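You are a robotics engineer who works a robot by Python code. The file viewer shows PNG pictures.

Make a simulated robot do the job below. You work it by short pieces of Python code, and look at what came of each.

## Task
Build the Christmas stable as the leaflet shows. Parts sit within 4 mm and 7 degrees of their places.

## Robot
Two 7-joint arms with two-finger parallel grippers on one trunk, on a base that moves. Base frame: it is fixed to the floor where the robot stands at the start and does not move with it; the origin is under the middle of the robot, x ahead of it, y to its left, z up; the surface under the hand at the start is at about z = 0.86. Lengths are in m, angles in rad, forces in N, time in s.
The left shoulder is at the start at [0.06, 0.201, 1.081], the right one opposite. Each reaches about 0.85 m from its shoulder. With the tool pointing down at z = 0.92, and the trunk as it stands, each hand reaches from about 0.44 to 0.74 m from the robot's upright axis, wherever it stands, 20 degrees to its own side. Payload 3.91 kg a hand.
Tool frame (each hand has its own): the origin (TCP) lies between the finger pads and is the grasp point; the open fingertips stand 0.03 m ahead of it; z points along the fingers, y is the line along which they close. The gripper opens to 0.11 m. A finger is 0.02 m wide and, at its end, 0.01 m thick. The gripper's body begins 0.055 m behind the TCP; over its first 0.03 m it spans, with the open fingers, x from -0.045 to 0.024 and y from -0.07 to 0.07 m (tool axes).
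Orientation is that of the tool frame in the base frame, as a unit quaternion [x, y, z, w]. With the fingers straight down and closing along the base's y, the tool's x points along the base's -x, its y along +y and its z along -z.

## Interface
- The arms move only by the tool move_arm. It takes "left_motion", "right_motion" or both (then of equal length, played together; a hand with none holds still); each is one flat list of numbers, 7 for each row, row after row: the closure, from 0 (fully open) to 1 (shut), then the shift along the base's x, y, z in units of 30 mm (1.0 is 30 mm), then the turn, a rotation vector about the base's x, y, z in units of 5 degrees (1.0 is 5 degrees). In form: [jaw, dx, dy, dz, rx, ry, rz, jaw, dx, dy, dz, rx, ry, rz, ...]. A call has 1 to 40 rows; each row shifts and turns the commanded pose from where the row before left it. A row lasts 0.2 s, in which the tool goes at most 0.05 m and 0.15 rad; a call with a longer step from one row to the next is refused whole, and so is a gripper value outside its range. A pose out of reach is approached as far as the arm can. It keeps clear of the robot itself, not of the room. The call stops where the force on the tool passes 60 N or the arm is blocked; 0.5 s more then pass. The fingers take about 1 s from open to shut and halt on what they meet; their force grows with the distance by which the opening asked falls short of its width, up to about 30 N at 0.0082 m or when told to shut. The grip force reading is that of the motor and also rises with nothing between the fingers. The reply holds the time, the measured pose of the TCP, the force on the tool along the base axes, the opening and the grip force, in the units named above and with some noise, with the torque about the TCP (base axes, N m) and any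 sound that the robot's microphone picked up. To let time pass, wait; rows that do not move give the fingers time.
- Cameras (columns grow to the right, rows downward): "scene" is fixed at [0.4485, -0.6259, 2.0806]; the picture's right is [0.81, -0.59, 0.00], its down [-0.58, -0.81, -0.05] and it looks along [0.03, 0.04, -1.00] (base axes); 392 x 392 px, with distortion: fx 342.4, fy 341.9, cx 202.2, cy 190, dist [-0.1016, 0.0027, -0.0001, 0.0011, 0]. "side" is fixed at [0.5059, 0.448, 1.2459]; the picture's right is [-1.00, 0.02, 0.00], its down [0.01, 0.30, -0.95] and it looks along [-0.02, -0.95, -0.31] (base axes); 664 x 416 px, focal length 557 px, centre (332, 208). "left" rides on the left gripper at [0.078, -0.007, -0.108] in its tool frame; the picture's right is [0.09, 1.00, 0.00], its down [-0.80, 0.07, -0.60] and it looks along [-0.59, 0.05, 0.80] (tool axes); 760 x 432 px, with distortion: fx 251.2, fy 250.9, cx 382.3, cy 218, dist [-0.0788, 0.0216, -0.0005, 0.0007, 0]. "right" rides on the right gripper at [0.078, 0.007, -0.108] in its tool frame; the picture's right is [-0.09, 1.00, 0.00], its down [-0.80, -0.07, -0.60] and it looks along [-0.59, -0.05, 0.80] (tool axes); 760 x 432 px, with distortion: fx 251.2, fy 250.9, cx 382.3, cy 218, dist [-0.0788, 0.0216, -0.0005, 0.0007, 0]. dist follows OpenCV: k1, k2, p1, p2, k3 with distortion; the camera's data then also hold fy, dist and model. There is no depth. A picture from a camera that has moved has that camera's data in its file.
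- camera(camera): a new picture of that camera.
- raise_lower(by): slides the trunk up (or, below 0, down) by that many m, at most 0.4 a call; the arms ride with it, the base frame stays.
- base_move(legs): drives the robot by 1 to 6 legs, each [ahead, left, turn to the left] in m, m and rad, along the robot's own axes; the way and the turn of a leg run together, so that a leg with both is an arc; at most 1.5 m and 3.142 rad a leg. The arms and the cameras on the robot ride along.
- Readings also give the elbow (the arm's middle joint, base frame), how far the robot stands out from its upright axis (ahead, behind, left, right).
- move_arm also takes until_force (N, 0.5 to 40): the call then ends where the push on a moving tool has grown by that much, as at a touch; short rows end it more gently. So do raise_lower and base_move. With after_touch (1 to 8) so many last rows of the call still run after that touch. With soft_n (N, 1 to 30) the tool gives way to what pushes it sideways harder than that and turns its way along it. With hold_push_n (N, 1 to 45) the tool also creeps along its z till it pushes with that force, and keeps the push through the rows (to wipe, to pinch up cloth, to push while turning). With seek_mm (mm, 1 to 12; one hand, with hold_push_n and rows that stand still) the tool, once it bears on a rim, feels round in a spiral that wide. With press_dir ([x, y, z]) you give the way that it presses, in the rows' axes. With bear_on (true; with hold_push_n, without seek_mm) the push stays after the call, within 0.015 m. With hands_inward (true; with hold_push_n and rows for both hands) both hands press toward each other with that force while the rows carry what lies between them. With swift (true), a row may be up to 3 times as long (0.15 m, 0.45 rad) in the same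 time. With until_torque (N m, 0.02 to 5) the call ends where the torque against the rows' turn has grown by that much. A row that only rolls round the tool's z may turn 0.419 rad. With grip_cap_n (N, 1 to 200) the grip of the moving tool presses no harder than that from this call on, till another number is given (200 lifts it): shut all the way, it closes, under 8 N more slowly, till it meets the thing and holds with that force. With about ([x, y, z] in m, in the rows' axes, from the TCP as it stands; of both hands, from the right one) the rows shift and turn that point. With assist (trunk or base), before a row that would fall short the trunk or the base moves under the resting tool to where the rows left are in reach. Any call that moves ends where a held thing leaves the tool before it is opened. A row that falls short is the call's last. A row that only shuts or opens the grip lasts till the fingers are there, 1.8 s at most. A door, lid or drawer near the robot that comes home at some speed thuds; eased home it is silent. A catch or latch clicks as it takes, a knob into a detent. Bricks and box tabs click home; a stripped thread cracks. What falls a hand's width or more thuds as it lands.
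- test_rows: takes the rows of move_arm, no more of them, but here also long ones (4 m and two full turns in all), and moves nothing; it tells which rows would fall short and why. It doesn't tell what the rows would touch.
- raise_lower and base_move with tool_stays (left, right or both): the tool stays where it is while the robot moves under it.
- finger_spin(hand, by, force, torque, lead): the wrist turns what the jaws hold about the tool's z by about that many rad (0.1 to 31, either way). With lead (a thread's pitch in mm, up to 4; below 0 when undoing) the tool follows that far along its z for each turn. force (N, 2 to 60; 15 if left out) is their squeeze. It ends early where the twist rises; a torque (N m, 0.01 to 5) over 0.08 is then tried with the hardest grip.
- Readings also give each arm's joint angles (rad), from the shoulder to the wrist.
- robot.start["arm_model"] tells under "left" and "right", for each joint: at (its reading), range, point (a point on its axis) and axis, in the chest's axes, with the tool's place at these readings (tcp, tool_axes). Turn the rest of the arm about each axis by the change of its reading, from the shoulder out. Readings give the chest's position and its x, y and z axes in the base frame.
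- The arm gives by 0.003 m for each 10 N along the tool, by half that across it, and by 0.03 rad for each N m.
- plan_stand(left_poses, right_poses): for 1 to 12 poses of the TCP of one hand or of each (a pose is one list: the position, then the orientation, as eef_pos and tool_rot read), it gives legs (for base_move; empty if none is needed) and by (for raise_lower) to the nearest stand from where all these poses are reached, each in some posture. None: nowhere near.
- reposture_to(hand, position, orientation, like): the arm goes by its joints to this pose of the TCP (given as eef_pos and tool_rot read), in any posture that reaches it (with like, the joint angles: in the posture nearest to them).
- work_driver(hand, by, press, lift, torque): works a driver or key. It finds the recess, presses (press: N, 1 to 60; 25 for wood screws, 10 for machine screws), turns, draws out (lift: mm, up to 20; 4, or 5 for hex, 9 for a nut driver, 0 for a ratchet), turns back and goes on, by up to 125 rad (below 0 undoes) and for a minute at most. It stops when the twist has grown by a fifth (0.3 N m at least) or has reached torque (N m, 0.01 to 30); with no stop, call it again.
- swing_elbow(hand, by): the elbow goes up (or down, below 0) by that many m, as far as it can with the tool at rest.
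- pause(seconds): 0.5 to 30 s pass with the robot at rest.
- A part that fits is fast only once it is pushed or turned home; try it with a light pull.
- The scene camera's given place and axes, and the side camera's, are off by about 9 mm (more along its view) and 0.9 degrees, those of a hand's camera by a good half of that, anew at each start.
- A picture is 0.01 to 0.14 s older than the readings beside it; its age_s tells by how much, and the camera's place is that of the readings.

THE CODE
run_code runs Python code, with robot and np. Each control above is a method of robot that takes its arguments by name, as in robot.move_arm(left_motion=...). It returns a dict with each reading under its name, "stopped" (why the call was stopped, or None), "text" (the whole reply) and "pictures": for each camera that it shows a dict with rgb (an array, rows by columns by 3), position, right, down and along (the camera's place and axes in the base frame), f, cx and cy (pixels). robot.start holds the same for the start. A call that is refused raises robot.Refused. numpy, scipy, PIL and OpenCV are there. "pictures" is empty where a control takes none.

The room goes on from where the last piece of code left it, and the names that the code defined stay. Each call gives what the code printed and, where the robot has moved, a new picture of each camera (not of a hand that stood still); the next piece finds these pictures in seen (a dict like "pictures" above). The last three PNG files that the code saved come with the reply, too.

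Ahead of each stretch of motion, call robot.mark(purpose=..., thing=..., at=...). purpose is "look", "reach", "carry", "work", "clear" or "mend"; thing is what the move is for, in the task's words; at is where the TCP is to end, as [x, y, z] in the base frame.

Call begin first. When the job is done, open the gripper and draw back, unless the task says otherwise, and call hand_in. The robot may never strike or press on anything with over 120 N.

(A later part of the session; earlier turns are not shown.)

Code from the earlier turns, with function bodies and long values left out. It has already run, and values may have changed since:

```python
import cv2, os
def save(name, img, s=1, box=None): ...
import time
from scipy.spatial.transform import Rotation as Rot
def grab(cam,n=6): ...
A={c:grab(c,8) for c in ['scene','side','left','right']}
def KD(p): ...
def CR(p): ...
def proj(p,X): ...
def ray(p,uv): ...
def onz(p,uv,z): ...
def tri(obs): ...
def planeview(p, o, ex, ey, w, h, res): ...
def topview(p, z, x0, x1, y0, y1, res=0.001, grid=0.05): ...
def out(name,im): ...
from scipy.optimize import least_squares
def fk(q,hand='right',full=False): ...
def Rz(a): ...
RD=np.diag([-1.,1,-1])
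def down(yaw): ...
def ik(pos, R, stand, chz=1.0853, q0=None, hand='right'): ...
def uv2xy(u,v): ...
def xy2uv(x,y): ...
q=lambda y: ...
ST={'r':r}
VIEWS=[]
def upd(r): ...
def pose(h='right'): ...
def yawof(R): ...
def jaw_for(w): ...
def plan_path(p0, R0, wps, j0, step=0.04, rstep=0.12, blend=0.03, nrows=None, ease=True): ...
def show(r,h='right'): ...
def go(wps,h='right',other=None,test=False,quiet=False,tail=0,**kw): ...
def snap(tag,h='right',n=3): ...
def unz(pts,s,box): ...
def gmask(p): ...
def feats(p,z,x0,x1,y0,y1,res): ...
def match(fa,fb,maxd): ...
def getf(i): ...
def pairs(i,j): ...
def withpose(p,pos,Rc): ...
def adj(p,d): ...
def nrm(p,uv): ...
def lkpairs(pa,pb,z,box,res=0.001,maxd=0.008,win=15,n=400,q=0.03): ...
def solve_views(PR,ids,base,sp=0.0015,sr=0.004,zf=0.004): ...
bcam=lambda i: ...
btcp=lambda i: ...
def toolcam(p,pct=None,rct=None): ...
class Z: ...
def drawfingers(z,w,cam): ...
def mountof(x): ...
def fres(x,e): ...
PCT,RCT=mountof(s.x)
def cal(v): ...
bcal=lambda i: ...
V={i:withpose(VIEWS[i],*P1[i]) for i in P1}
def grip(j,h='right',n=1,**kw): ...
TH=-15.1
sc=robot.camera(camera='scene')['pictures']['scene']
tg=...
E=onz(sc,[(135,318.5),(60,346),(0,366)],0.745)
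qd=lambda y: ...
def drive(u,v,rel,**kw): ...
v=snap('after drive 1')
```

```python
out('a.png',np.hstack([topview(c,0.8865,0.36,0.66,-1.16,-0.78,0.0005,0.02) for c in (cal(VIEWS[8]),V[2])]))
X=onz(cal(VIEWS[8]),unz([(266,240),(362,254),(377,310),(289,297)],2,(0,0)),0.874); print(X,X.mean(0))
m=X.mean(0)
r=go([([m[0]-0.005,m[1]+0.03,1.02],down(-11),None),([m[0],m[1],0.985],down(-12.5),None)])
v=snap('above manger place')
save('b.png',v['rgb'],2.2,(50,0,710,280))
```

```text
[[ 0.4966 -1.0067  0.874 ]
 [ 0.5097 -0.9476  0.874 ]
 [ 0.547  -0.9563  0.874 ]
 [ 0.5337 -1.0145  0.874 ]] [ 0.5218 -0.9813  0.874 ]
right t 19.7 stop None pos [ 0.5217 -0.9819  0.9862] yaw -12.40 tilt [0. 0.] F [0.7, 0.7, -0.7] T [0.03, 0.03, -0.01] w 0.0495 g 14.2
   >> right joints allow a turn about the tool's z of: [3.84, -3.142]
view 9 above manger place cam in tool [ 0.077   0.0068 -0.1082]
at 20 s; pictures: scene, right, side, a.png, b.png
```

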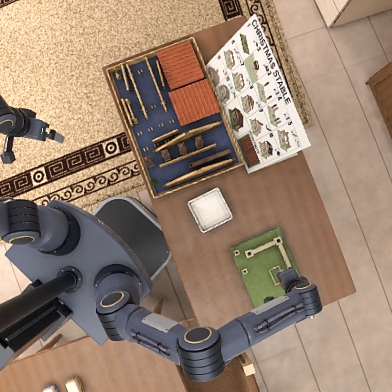

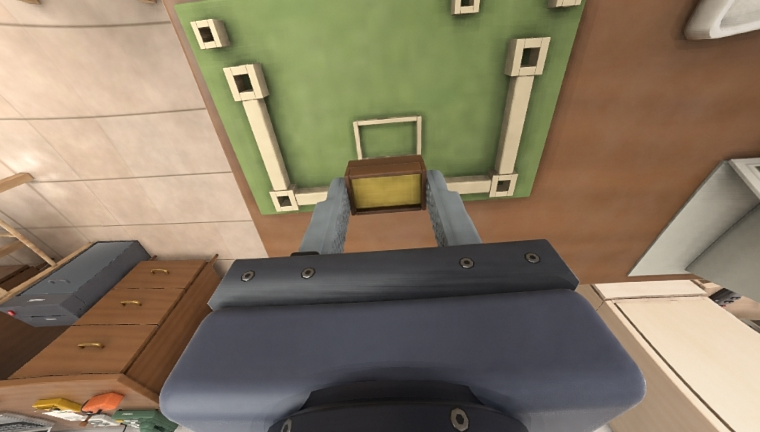

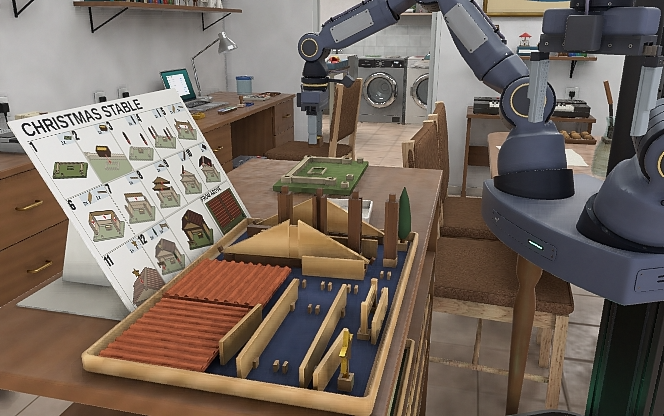

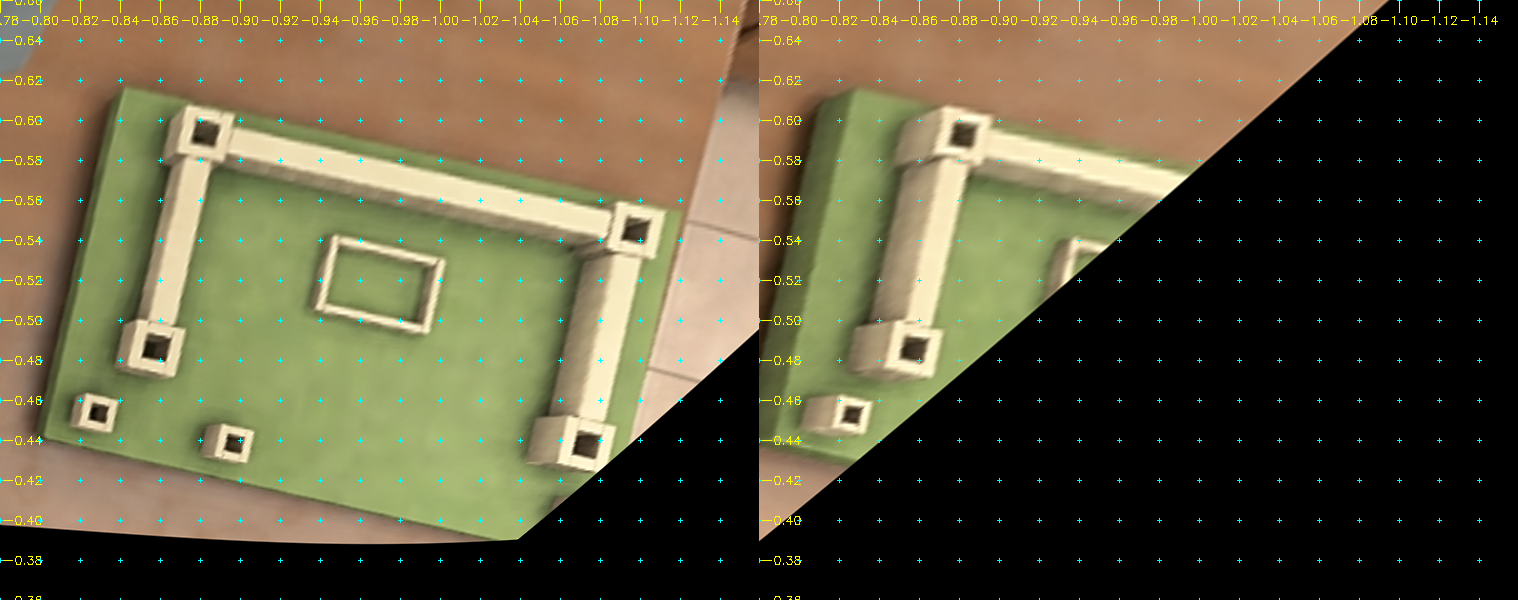

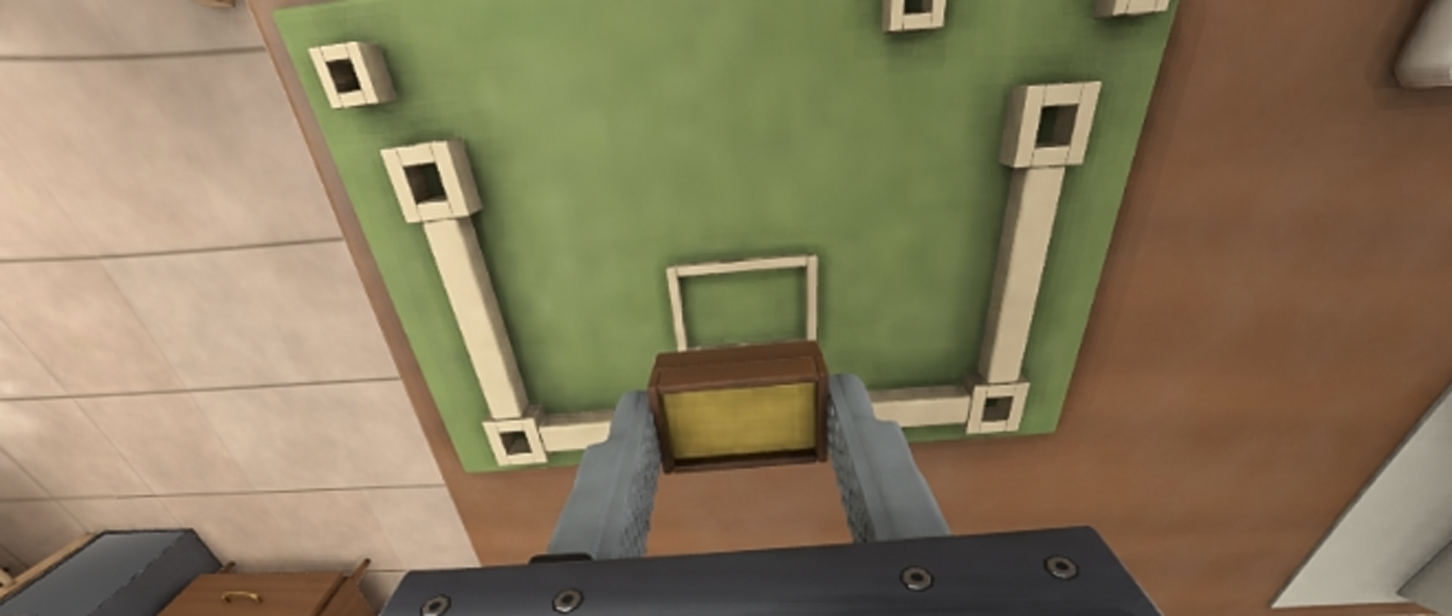

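```python
from scipy.ndimage import map_coordinates, gaussian_filter1d
def imgf(p):
    if '_f' not in p or p.get('_fid')!=id(p['rgb']):
        p['_f']=np.sqrt(p['rgb'].astype(np.float32)/255)*255; p['_fid']=id(p['rgb'])
    return p['_f']
def find_edges(p,segs,rng=3.0,sp=2.0,minq=4.0,mask=None,trim=0.12):
    # segs: (a,b[,polarity]); returns list of (seg index, t, pixel, normal, strength)
    im=imgf(p); o=[]; H,W=im.shape[:2]; ss=np.arange(-rng-1.5,rng+1.51,0.25)
    for k,sg in enumerate(segs):
        a,b=np.array(sg[0],float),np.array(sg[1],float); pol=sg[2] if len(sg)>2 else 0
        ua,ub=proj(p,a),proj(p,b)
        if not(np.isfinite(ua).all() and np.isfinite(ub).all()): continue
        L=np.linalg.norm(ub-ua)
        if L>2000: continue
        n=int(np.clip(L/sp,2,40)); tr=min(trim,2.0/max(L,1e-3)) if L>16 else trim+0.08
        for t in np.linspace(tr,1-tr,n):
            X=a+(b-a)*t; u=proj(p,X); d=proj(p,X+(b-a)*0.01)-u; d/=np.linalg.norm(d); nn=np.array([-d[1],d[0]])
            if not(3<u[0]<W-4 and 3<u[1]<H-4): continue
            if mask is not None and mask[int(round(u[1])),int(round(u[0]))]==0: continue
            pts=u[None,None]+ss[:,None,None]*nn+np.array([-0.8,0,0.8])[None,:,None]*d
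            pr=np.stack([map_coordinates(im[...,c],[pts[...,1],pts[...,0]],order=1,mode='nearest').mean(1) for c in range(3)],1)
            g=gaussian_filter1d(pr,2.0,axis=0,order=1)*4
            gm=np.linalg.norm(g,axis=1)/1.732
            if pol: gm=gm*(g.sum(1)*pol>0)
            wg=gm*np.exp(-0.5*(ss/(rng*1.2))**2)*(np.abs(ss)<=rng); i=int(np.argmax(wg))
            while 0<i<len(ss)-1 and max(gm[i-1],gm[i+1])>gm[i]: i+= 1 if gm[i+1]>gm[i-1] else -1
            if gm[i]<minq or i<=1 or i>=len(ss)-2 or abs(ss[i])>rng: continue
            dd=0.5*(gm[i-1]-gm[i+1])/(gm[i-1]-2*gm[i]+gm[i+1]-1e-9)
            o.append((k,t,u+nn*(ss[i]+dd*0.25),nn,gm[i]))
    return o
def fit_edges(model,x0,sig,rngs=(4,2.5,1.5,1.5),minq=4.0,verbose=True,xp=None):
    # model(x) -> list of (view,segs,mask)
    x=np.array(x0,float); sig=np.array(sig,float); xp=x.copy() if xp is None else np.array(xp,float)
    for rng in rngs:
        E=[]
        for p,segs,mask in model(x):
            e=find_edges(p,segs,rng,minq=minq,mask=mask)
            E.append((np.array([a[0] for a in e],int),np.array([a[1] for a in e]),np.array([a[2] for a in e]).reshape(-1,2),np.array([a[3] for a in e]).reshape(-1,2)))
        def f(y,raw=False):
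            rs=[]
            for (p,segs,mask),(k,t,u,nn) in zip(model(xp+y*sig),E):
                if not len(k): continue
                Aa=np.array([s[0] for s in segs],float);Bb=np.array([s[1] for s in segs],float)
                rs.append(((proj(p,Aa[k]+(Bb[k]-Aa[k])*t[:,None])-u)*nn).sum(1))
            e=np.concatenate(rs)
            if raw: return e
            c=max(0.4,rng/4); return np.r_[np.sign(e)*np.sqrt(np.log1p((e/c)**2))*c/0.5,y]
        s=least_squares(f,(x-xp)/sig); x=xp+s.x*sig
    e=f(s.x,True); sd=np.sqrt(np.diag(np.linalg.inv(s.jac.T@s.jac)))*sig
    if verbose: print('n',len(e),'med %.2f'%np.median(np.abs(e)),'in %.2f'%np.mean(np.abs(e)<0.7))
    return x,sd
def rect(c,ha,hb,z,pol=0):
    P=[(c[0]-ha,c[1]-hb,z),(c[0]+ha,c[1]-hb,z),(c[0]+ha,c[1]+hb,z),(c[0]-ha,c[1]+hb,z)]
    return [(np.array(P[i]),np.array(P[(i+1)%4]),pol) for i in range(4)]
def xf(segs,R,t): return [(R@s[0]+t,R@s[1]+t,*s[2:]) for s in segs]
def drawsegs(z,segs,c=(255,0,0),cam=None):
    for s in segs: z.line([s[0],s[1]],c,cam=cam)
    return z
# base model in stable frame (a ahead, b left, z=0 at post socket tops)
BM=dict(ha=0.054,hb=0.109,so=0.013,si=0.006,fa=-0.0925,f1=0.129,f2=0.060,tb=-0.129,fo=0.009,fi=0.0045,zf=-0.002,ma=0.0075,mo_a=0.019,mo_b=0.029,mw=0.003,zm=-0.012,pa0=-0.104,pa1=0.072,pb=0.146,zp=-0.016,sw=0.0075,zs=0.0)
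def base_segs(B,posts=(0,1,2,3),manger=True,sills=True,small=True,plate=True):
    S=[]
    for k,(sa,sb) in enumerate([(1,1),(1,-1),(-1,1),(-1,-1)]):
        if k in posts: c=(sa*B['ha'],sb*B['hb']); S+=rect(c,B['si'],B['si'],0,-1)+rect(c,B['so'],B['so'],0,1)
    if small:
        for b in (B['f1'],B['f2'],B['tb']): S+=rect((B['fa'],b),B['fi'],B['fi'],B['zf'],-1)+rect((B['fa'],b),B['fo'],B['fo'],B['zf'],1)
    if manger: S+=rect((B['ma'],0),B['mo_a'],B['mo_b'],B['zm'],1)+rect((B['ma'],0),B['mo_a']-B['mw'],B['mo_b']-B['mw'],B['zm'],-1)
    if plate: S+=rect(((B['pa0']+B['pa1'])/2,0),(B['pa1']-B['pa0'])/2,B['pb'],B['zp'],0)
    if sills:
        S+=rect((B['ha'],0),B['sw'],B['hb']-B['so'],B['zs'],1)[1::2]
        for sb in(1,-1): S+=rect((0,sb*B['hb']),B['ha']-B['so'],B['sw'],B['zs'],1)[0::2]
    return S
SP=np.array([0.5163,-0.9775,0.8865]); SY=-12.8
for n,i in (('a.png',8),('b.png',9)):
    c=cal(VIEWS[i]); box=(0,0,300,210) if i==8 else (165,0,600,225)
    drawsegs(Z(c,box,5 if i==8 else 3.5),xf(base_segs(BM),Rz(SY),SP)).save(n)
```

```text
at 20 s; pictures: a.png, b.png
```

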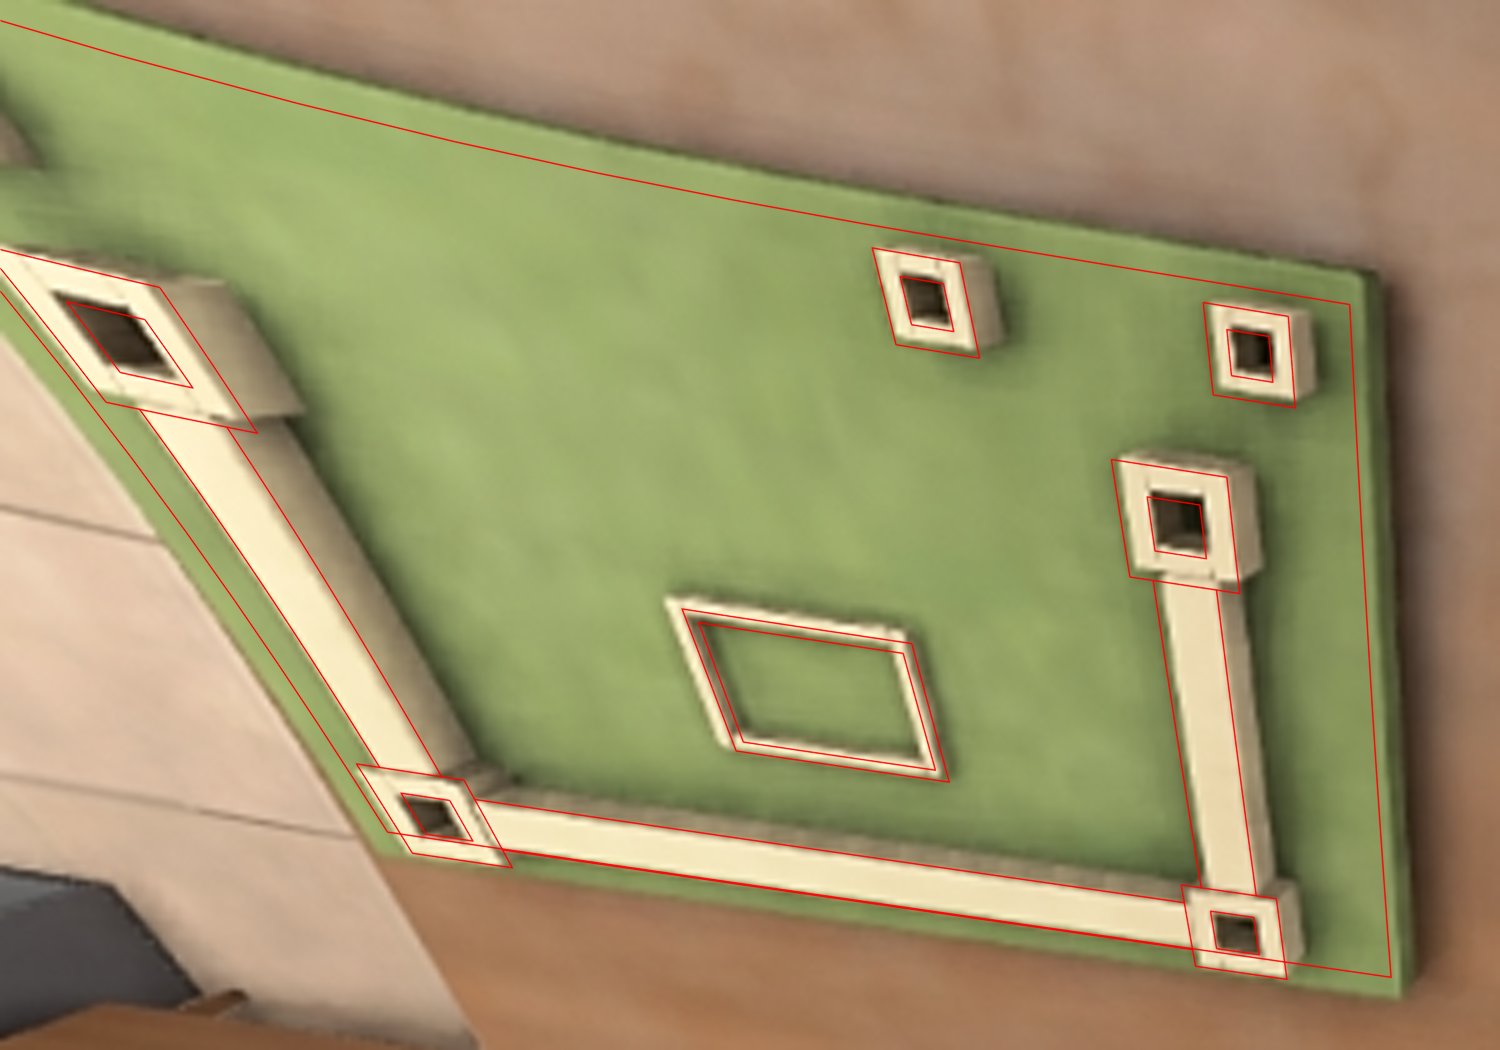

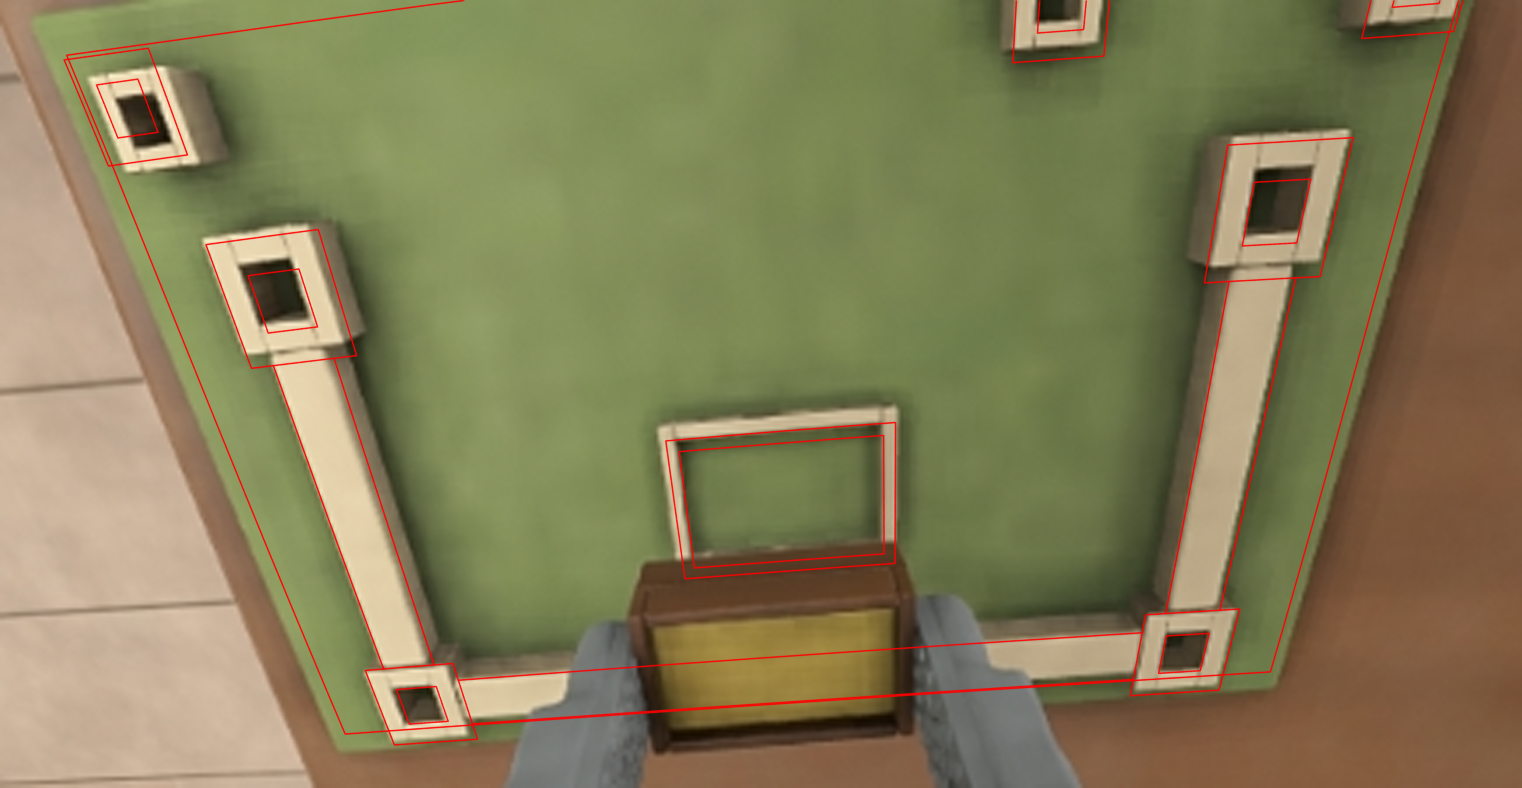

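```python
BM.update(ha=0.055,hb=0.11,si=0.0062,so=0.0125,fa=-0.094,ta=-0.0925,tb=-0.128,ma=0.005,mo_a=0.0195,mo_b=0.0295,pa0=-0.110,pa1=0.078,pb=0.15)
def base_segs(B,posts=(0,1,2,3),manger=True,sills=True,small=True,plate=True):
    S=[]
    for k,(sa,sb) in enumerate([(1,1),(1,-1),(-1,1),(-1,-1)]):
        if k in posts: c=(sa*B['ha'],sb*B['hb']); S+=rect(c,B['si'],B['si'],0)+rect(c,B['so'],B['so'],0)
    if small:
        for c in ((B['fa'],B['f1']),(B['fa'],B['f2']),(B['ta'],B['tb'])): S+=rect(c,B['fi'],B['fi'],B['zf'])+rect(c,B['fo'],B['fo'],B['zf'])
    if manger: S+=rect((B['ma'],0),B['mo_a'],B['mo_b'],B['zm'])+rect((B['ma'],0),B['mo_a']-B['mw'],B['mo_b']-B['mw'],B['zm'])
    if plate: S+=rect(((B['pa0']+B['pa1'])/2,0),(B['pa1']-B['pa0'])/2,B['pb'],B['zp'],0)[0:3]
    if sills:
        S+=rect((B['ha'],0),B['sw'],B['hb']-B['so'],B['zs'])[1::2]
        for sb in(1,-1): S+=rect((0,sb*B['hb']),B['ha']-B['so'],B['sw'],B['zs'])[0::2]
    return S
keys=[k for k in BM if k!='pa0']; ids=[0,2,8,9]
CV={i:cal(VIEWS[i]) for i in ids}
for i in ids: imgf(CV[i])
MK={i:gmask(VIEWS[i]) for i in ids}
for i in (8,9): MK[i][152:215,340:432]=0
def model(x):
    B=dict(BM); B.update(zip(keys,x[4:4+len(keys)])); S=xf(base_segs(B),Rz(x[3]),x[:3]); o=[]
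    for n,i in enumerate(ids):
        d=x[4+len(keys)+6*n:][:6]; o.append((adj(CV[i],d),S,MK[i]))
    return o
x0=np.r_[0.5155,-0.978,0.8865,-12.8,[BM[k] for k in keys],np.zeros(6*len(ids))]
sig=np.r_[0.005,0.005,0.005,2,[0.002]*len(keys),([0.001]*3+[0.003]*3)*len(ids)]
t0=time.time(); x,sd=fit_edges(model,x0,sig,rngs=(2.5,2,1.5,1.2)); print(time.time()-t0)
print(x[:4],sd[:4]); print({k:(round(a*1000,1),round(b*1000,1)) for k,a,b in zip(keys,x[4:].tolist(),sd[4:].tolist())}); print(x[4+len(keys):].reshape(-1,6)*1000)
M=model(x)
drawsegs(Z(M[2][0],(0,0,300,210),5),M[2][1]).save('a.png');drawsegs(Z(M[3][0],(165,0,600,225),3.5),M[3][1]).save('b.png')
Z(VIEWS[9],(330,145,445,225),12,gamma=0.7).save('c.png')
```

```text
n 2252 med 0.10 in 0.99
18.296254634857178
[  0.5153  -0.9772   0.8859 -12.8429] [0.0007 0.0009 0.0008 0.0827]
{'ha': (54.9, 0.1), 'hb': (110.0, 0.2), 'so': (12.2, 0.0), 'si': (6.1, 0.0), 'fa': (-92.8, 0.2), 'f1': (130.0, 0.3), 'f2': (60.1, 0.2), 'tb': (-126.1, 0.3), 'fo': (8.4, 0.0), 'fi': (4.2, 0.1), 'zf': (-2.0, 0.1), 'ma': (5.0, 0.1), 'mo_a': (19.7, 0.1), 'mo_b': (29.7, 0.1), 'mw': (3.9, 0.1), 'zm': (-9.3, 0.1), 'pa1': (78.9, 0.2), 'pb': (149.7, 0.3), 'zp': (-14.6, 0.1), 'sw': (6.8, 0.0), 'zs': (-0.7, 0.1), 'ta': (-93.1, 0.2)}
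[[ 0.0661 -0.1576  0.1899  3.8218  0.8619 -0.0583]
 [-0.7005  0.416  -0.4145  1.2675  2.0472 -0.3743]
 [ 0.4663 -0.4524  0.0099  2.6684  1.4369 -1.1776]
 [ 0.1762  0.1629  0.2381  2.1394 -0.9017 -1.0615]]
at 20 s; pictures: a.png, b.png, c.png
```

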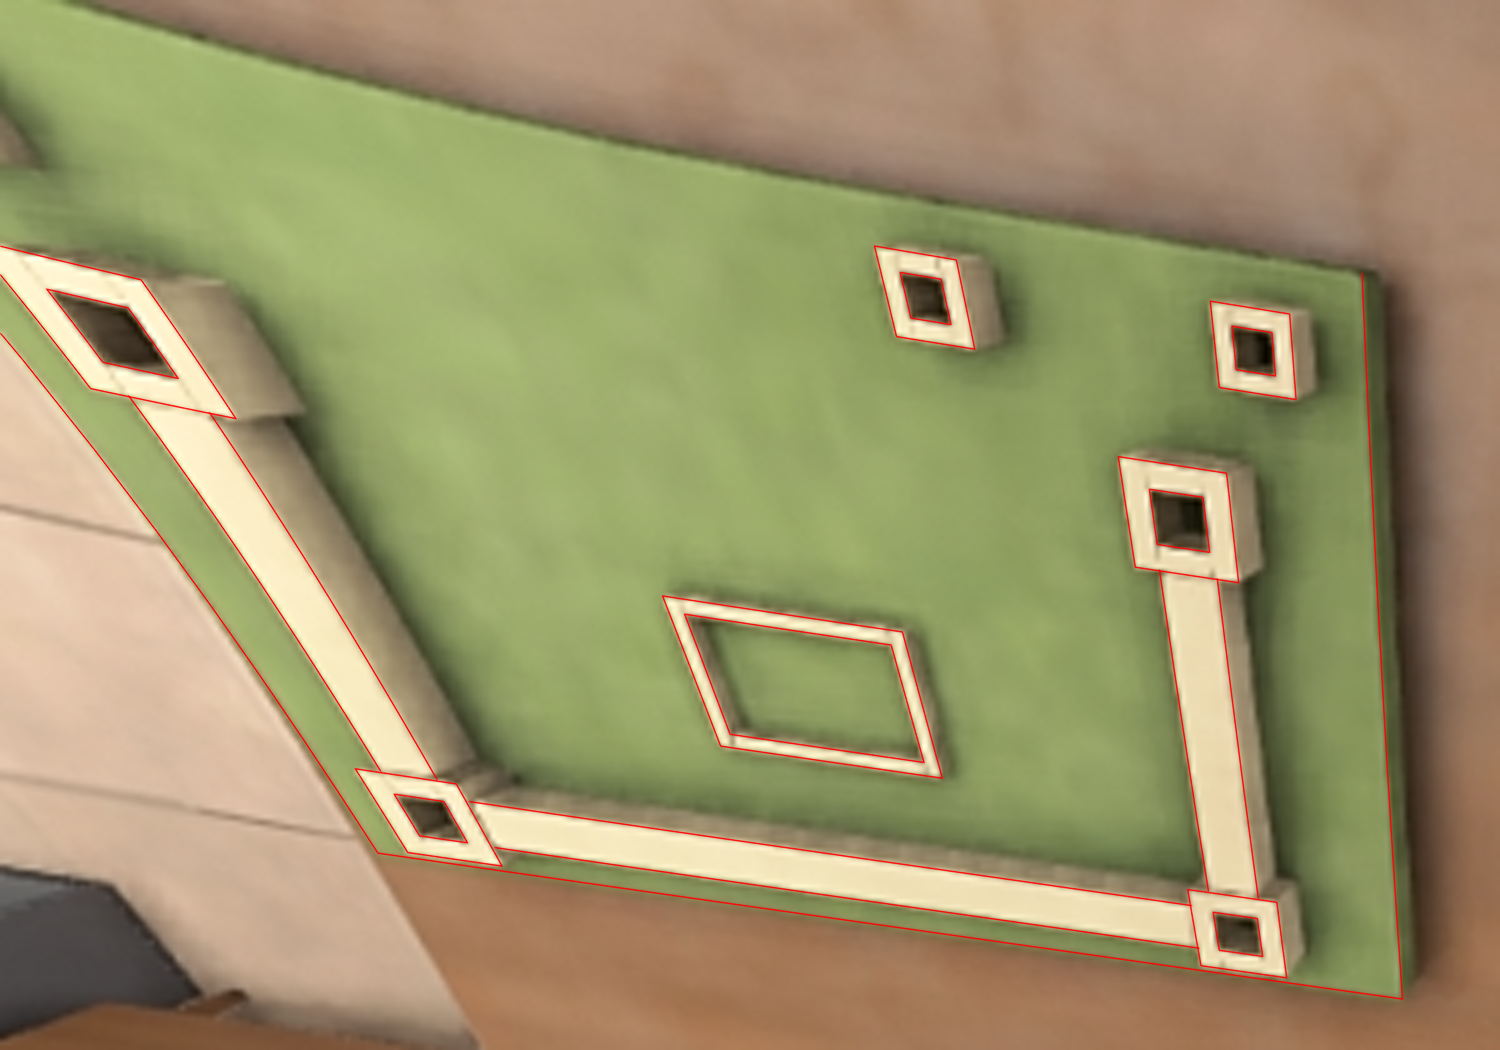

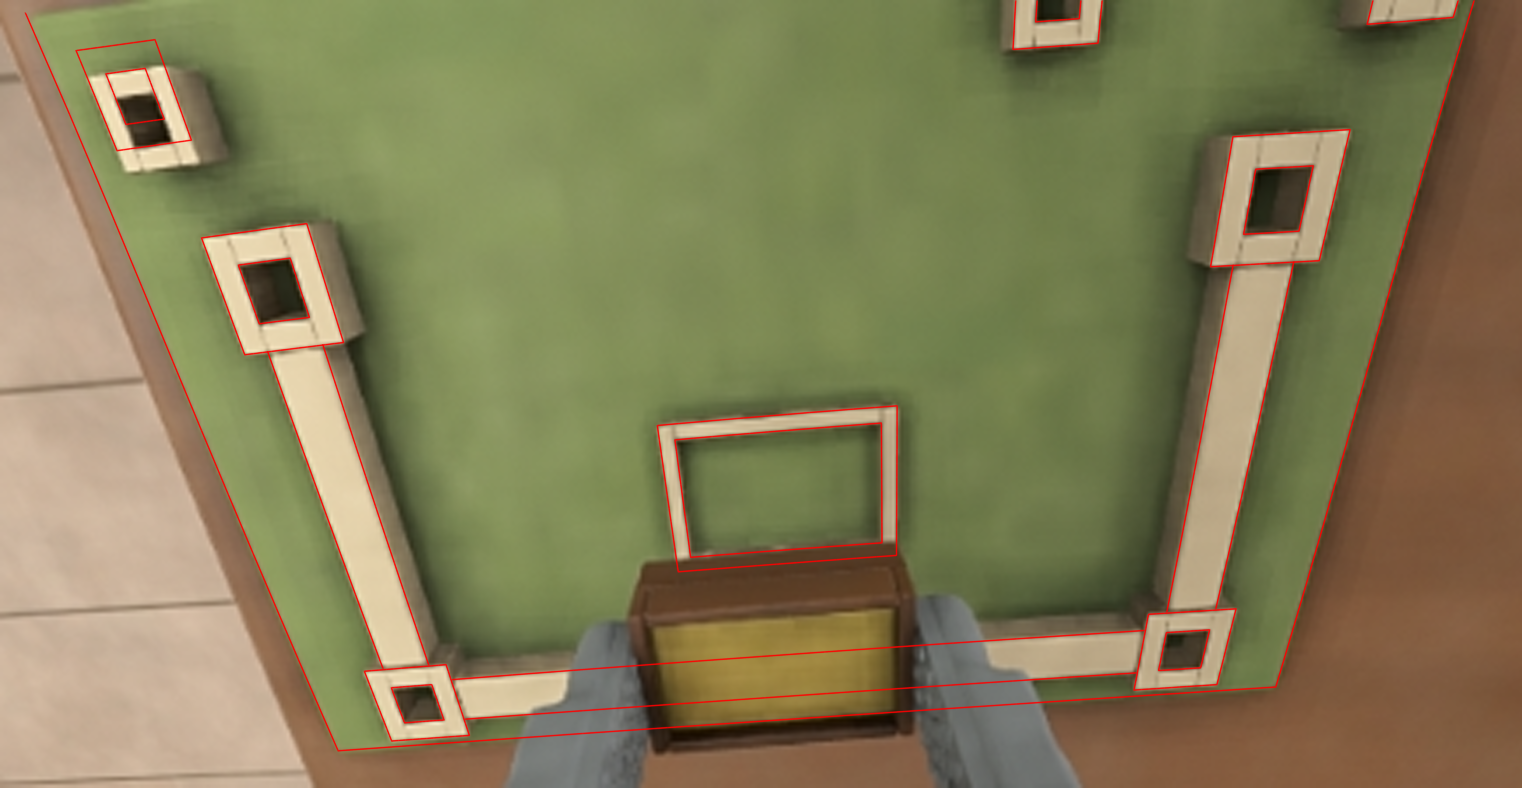

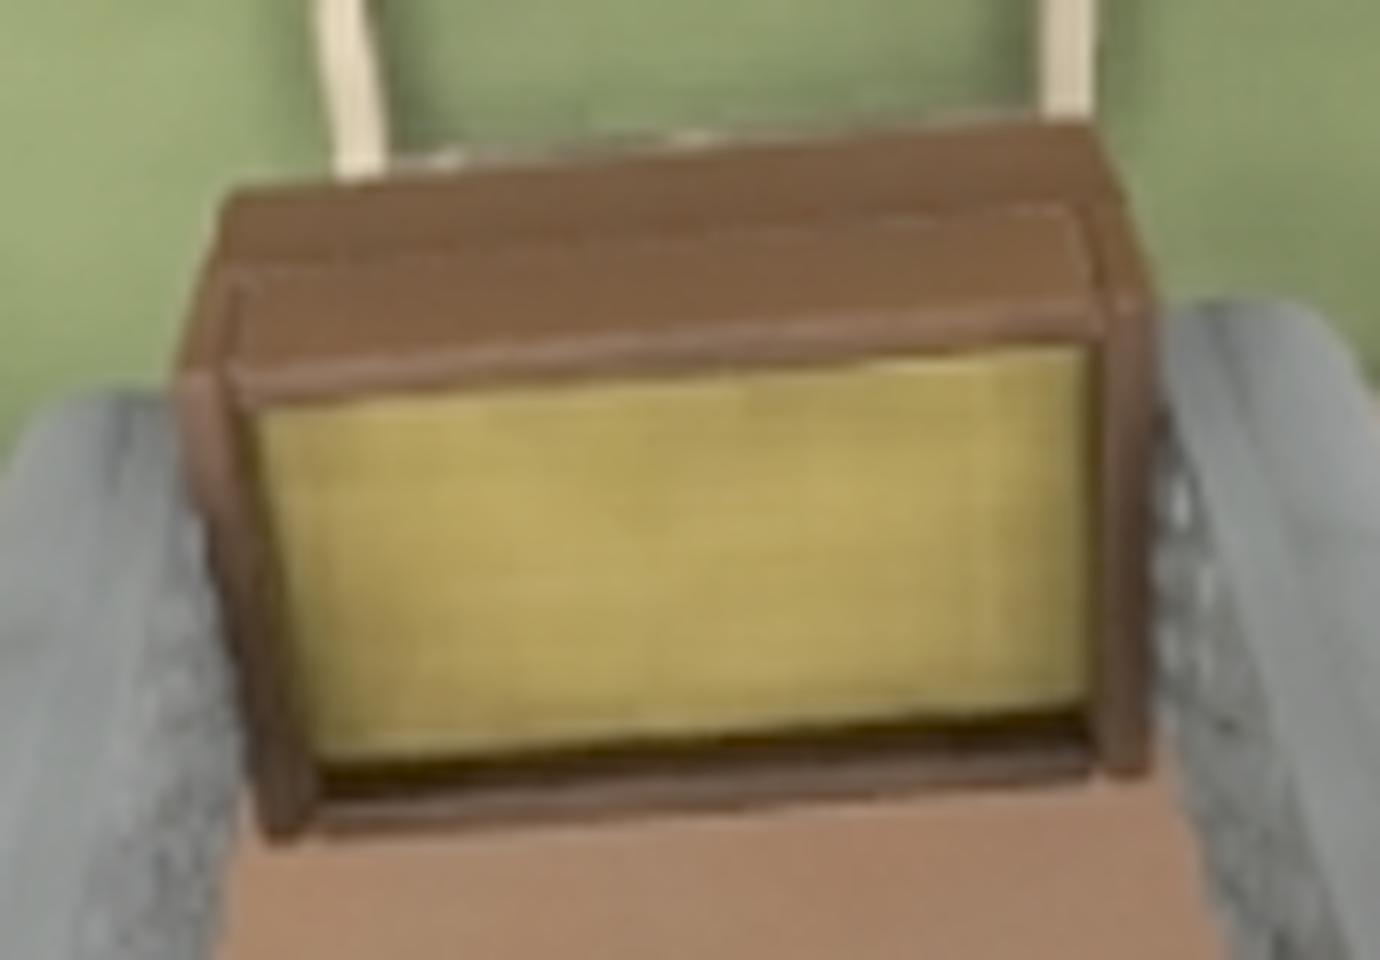

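```python
BM.update(ha=0.055,hb=0.11,si=0.0061,so=0.0122,fa=-0.093,f1=0.13,f2=0.06,tb=-0.126,ta=-0.089,fo=0.0084,fi=0.0042,zf=-0.002,ma=0.005,mo_a=0.0197,mo_b=0.0297,mw=0.0039,zm=-0.0093,pa1=0.079,pb=0.1497,zp=-0.0146,sw=0.0068,zs=-0.0007)
SP=x[:3].copy(); SY=x[3]
def Rv(d): return Rot.from_rotvec(d).as_matrix()
def camS(v,pt,Rt): return withpose(v,pt+Rt@PCT,RCT@Rt.T)
def handmask(v,extra=()):
    # gripper body, fingers at their opening, and extra convex point sets given in the tool frame
    m=np.full(v['rgb'].shape[:2],255,np.uint8); c=toolcam(v); w=v['w']
    cv2.fillPoly(m,[np.array([(155,432),(155,380),(205,305),(203,298),(228,255),(550,234),(583,282),(582,293),(650,375),(650,432)])],0)
    sets=list(extra)
    for sg in(-1,1):
        sets.append([[sx*0.011,sg*(w/2+t),z] for sx in(-1,1) for t,z in ((-0.001,0.031),(0.010,0.031),(-0.001,-0.05),(0.011,0.0))])
        sets.append([[sx*0.011,sg*(w/2+t),z] for sx in(-1,1) for t,z in ((0,0.005),(0.016,0.005),(0,-0.055),(0.021,-0.055))])
    for P in sets:
        P=np.array(P,float); P=np.vstack([np.linspace(a,b,6) for a in P for b in P]); u=proj(c,P); u=u[np.isfinite(u).all(1)]; u=np.clip(u,-3000,3000)
        cv2.fillConvexPoly(m,cv2.convexHull(u.astype(np.int32)),0)
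    return cv2.erode(m,np.ones((5,5),np.uint8))
def boxpts(c,h,R=np.eye(3)): return [np.array(c)+R@(np.array(h)*s) for s in [(a,b,d) for a in(-1,1) for b in(-1,1) for d in(-1,1)]]
def locate(v,segs,mask,rngs=(4,2.5,1.5,1.2),init=None):
    c=cal(v); RS=Rz(SY); p0=RS.T@(c['tcp']-SP); R0=RS.T@c['R']; imgf(v)
    x0=np.zeros(6) if init is None else init
    x,sd=fit_edges(lambda x:[(camS(v,p0+x[:3],Rv(x[3:])@R0),segs,mask)],x0,[0.003]*3+[0.004]*3,rngs=rngs,xp=np.zeros(6))
    pt,Rt=p0+x[:3],Rv(x[3:])@R0; v['S']=(pt,Rt); v['dS']=x
    print('tool in S',pt*1000,'yaw %.2f'%yawof(Rt),'tilt',np.degrees(Rot.from_matrix(Rt@down(yawof(Rt)).T).as_rotvec())[:2],'corr',np.round(x[:3]*1000,1),np.round(np.degrees(x[3:]),2),'sd',np.round(sd[:3]*1000,2))
    return pt,Rt
def box_edges(h,cam,skip=()):
    # visible edges of an axis-aligned box (centre 0) from camera position cam
    h=np.array(h); S=[]
    for ax in range(3):
        o=[k for k in range(3) if k!=ax]
        for s0 in(-1,1):
            for s1 in(-1,1):
                v0=cam[o[0]]*s0>h[o[0]]; v1=cam[o[1]]*s1>h[o[1]]
                if v0 or v1:
                    a=np.zeros(3);a[o[0]]=s0*h[o[0]];a[o[1]]=s1*h[o[1]];b=a.copy();a[ax]=-h[ax];b[ax]=h[ax]; S.append((a,b,0))
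    return S
v=VIEWS[9]; imgf(v)
def mm(x): 
    return [(toolcam(v),xf(box_edges([0.015,0.025,x[6]/2],np.array([0.08,0,-0.15])),Rv(x[3:6]),x[:3]),None)]
xm,sd=fit_edges(mm,[0.0,0,0.033,0,0,0,0.024],[0.003,0.001,0.003,0.005,0.02,0.005,0.002],minq=2.5); print(xm*1000,sd*1000)
drawsegs(Z(toolcam(v),(330,145,445,225),10,gamma=0.7),mm(xm)[0][1]).save('a.png')
mk=handmask(v,[boxpts(xm[:3],[0.016,0.026,0.013])])
pt,Rt=locate(v,base_segs(BM),mk)
print('manger in S',(pt+Rt@xm[:3])*1000)
```

```text
n 166 med 0.11 in 0.98
[-1.6561 -0.2153 35.6274  2.0968  1.8325 -4.0167 22.5476] [0.1933 0.0598 0.3913 4.3205 5.5856 2.7642 0.3343]
n 819 med 0.10 in 1.00
tool in S [  8.0231  -2.9455 100.703 ] yaw 0.36 tilt [ 0.149  -0.1196] corr [0.1 0.3 0.2] [ 0.16 -0.02 -0.05] sd [0.09 0.1  0.04]
manger in S [ 9.7548 -3.0578 65.0787]
at 20 s; pictures: a.png
```

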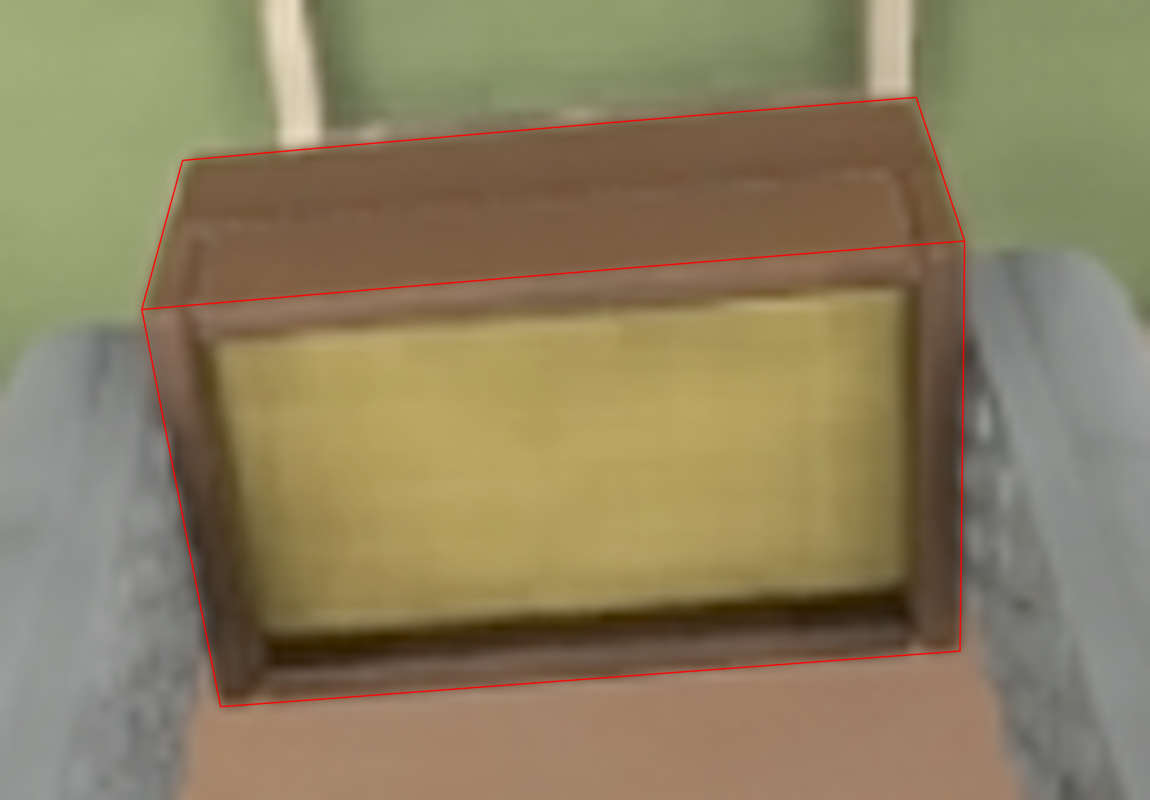

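```python
def aim(v,pp,Rp,tp,tR):
    # TCP pose (in reading coordinates) that puts the part (pp,Rp in tool) at tp,tR in S
    pt,Rt=v['S']; Rn=tR@Rp.T; pn=np.array(tp)-Rn@pp; RS=Rz(SY)
    p,R=pose(); return p+RS@(pn-pt), RS@Rn@Rt.T@RS.T@R
def report(v,pp,Rp,tR):
    pt,Rt=v['S']; P=pt+Rt@pp; e=np.degrees(Rot.from_matrix(Rt@Rp@tR.T).as_rotvec())
    print('part in S',np.round(P*1000,2),'rot err',np.round(e,2)); return P,e
pp=np.array([-0.0015,-0.0002,0.0473]); Rp=Rv([0,0,-0.002])
p1,R1=aim(v,pp,Rp,[0.005,0,-0.006],RD)
r=go([(p1+[0,0,0.025],R1,None),(p1,R1,None)],step=0.025,tail=1)
v=snap('manger hover')
mk=handmask(v,[boxpts(xm[:3],[0.016,0.026,0.013])])
locate(v,base_segs(BM),mk); report(v,pp,Rp,RD)
z=Z(camS(v,*v['S']),(310,125,470,235),9,gamma=0.8); drawsegs(z,base_segs(BM)).save('a.png')
```

```text
right t 21.0 stop None pos [ 0.519  -0.9777  0.9268] yaw -12.97 tilt [-0.13 -0.1 ] F [-0.1, 0.5, -0.3] T [0.03, -0.03, 0.02] w 0.0495 g 13.9
   >> right joints allow a turn about the tool's z of: [3.84, -3.142]
view 10 manger hover cam in tool [ 0.0766  0.0052 -0.1085]
n 815 med 0.17 in 0.94
tool in S [ 3.8999 -0.7043 40.9219] yaw -0.15 tilt [ 0.1919 -0.1453] corr [-0.5 -0.2 -0.2] [ 0.26 -0.03 -0.03] sd [0.03 0.07 0.03]
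part in S [ 5.52 -0.75 -6.37] rot err [ 0.19 -0.15 -0.03]
at 21 s; pictures: scene, right, side, a.png
```

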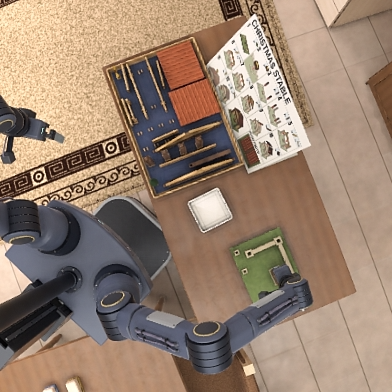

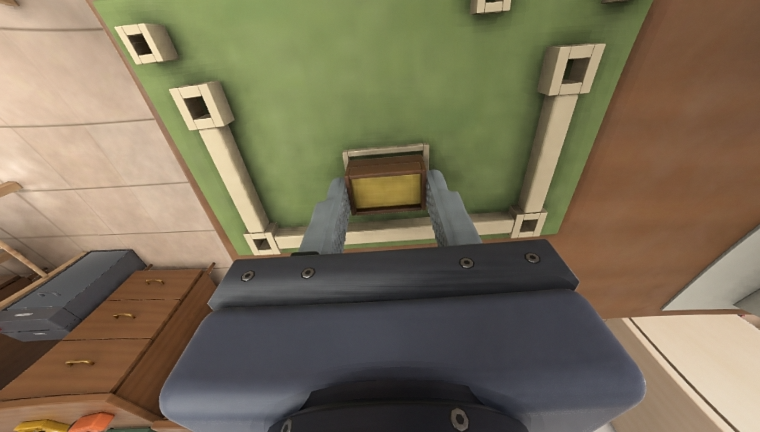

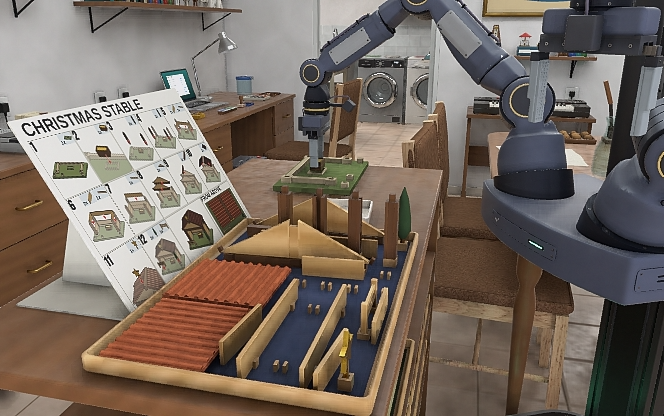

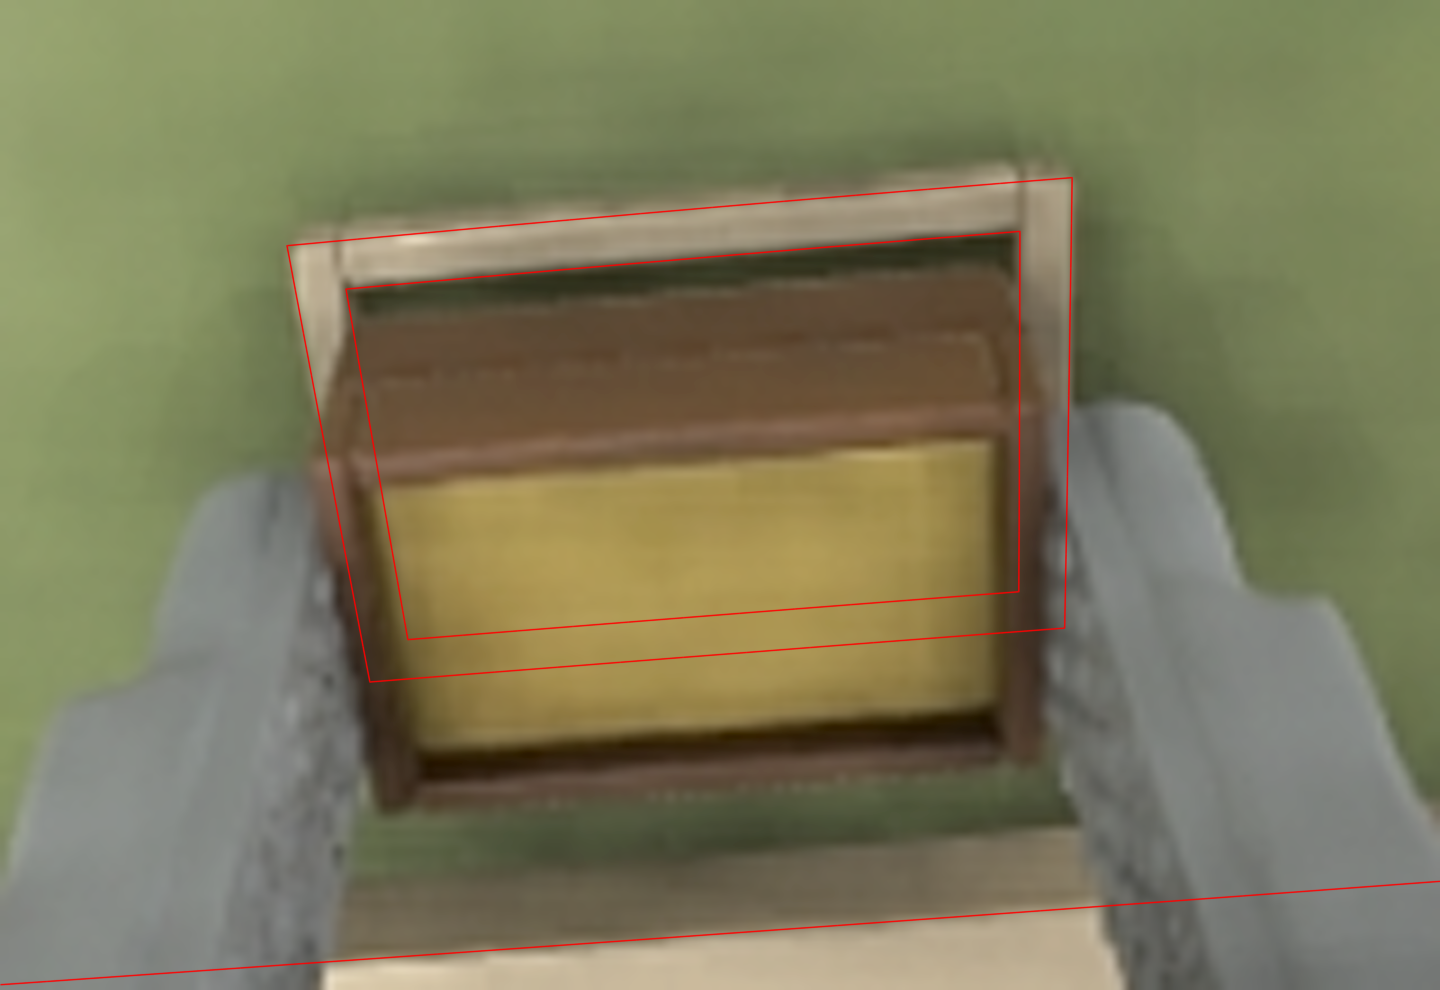

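```python
p1,R1=aim(v,pp,Rp,[0.005,0,-0.007],RD)
r=go([(p1,R1,None),(p1+[0,0,-0.012],R1,None)],step=0.002,ease=False,blend=0,until_force=4)
v=snap('manger down')
locate(v,base_segs(BM),mk); report(v,pp,Rp,RD)
z=Z(camS(v,*v['S']),(310,125,470,235),9,gamma=0.8); z.save('a.png')
```

```text
right t 23.0 stop stopped in row 7 (right hand): the force on the tool changed by as much as was asked; the commanded pose now lies on the row's line, as far along as the tool got pos [ 0.5186 -0.9773  0.918 ] yaw -12.86 tilt [-0.43  0.28] F [0.6, 0.0, 1.0] T [-0.01, -0.01, -0.01] w 0.0495 g 13.6
   >> right joints allow a turn about the tool's z of: [3.84, -3.316]
   >> stopped in row 7 (right hand): the force on the tool changed by as much as was asked; the commanded pose now lies on the row's line, as far along as the tool got
view 11 manger down cam in tool [ 0.0775  0.0059 -0.1079]
n 752 med 0.18 in 0.88
tool in S [ 3.8734  1.0984 32.6489] yaw -0.15 tilt [-0.2757  0.0251] corr [0.4 1.1 0.6] [ 0.25 -0.14 -0.08] sd [0.03 0.06 0.03]
part in S [  5.35   0.67 -14.65] rot err [-0.28  0.02 -0.03]
at 23 s; pictures: scene, right, side, a.png
```

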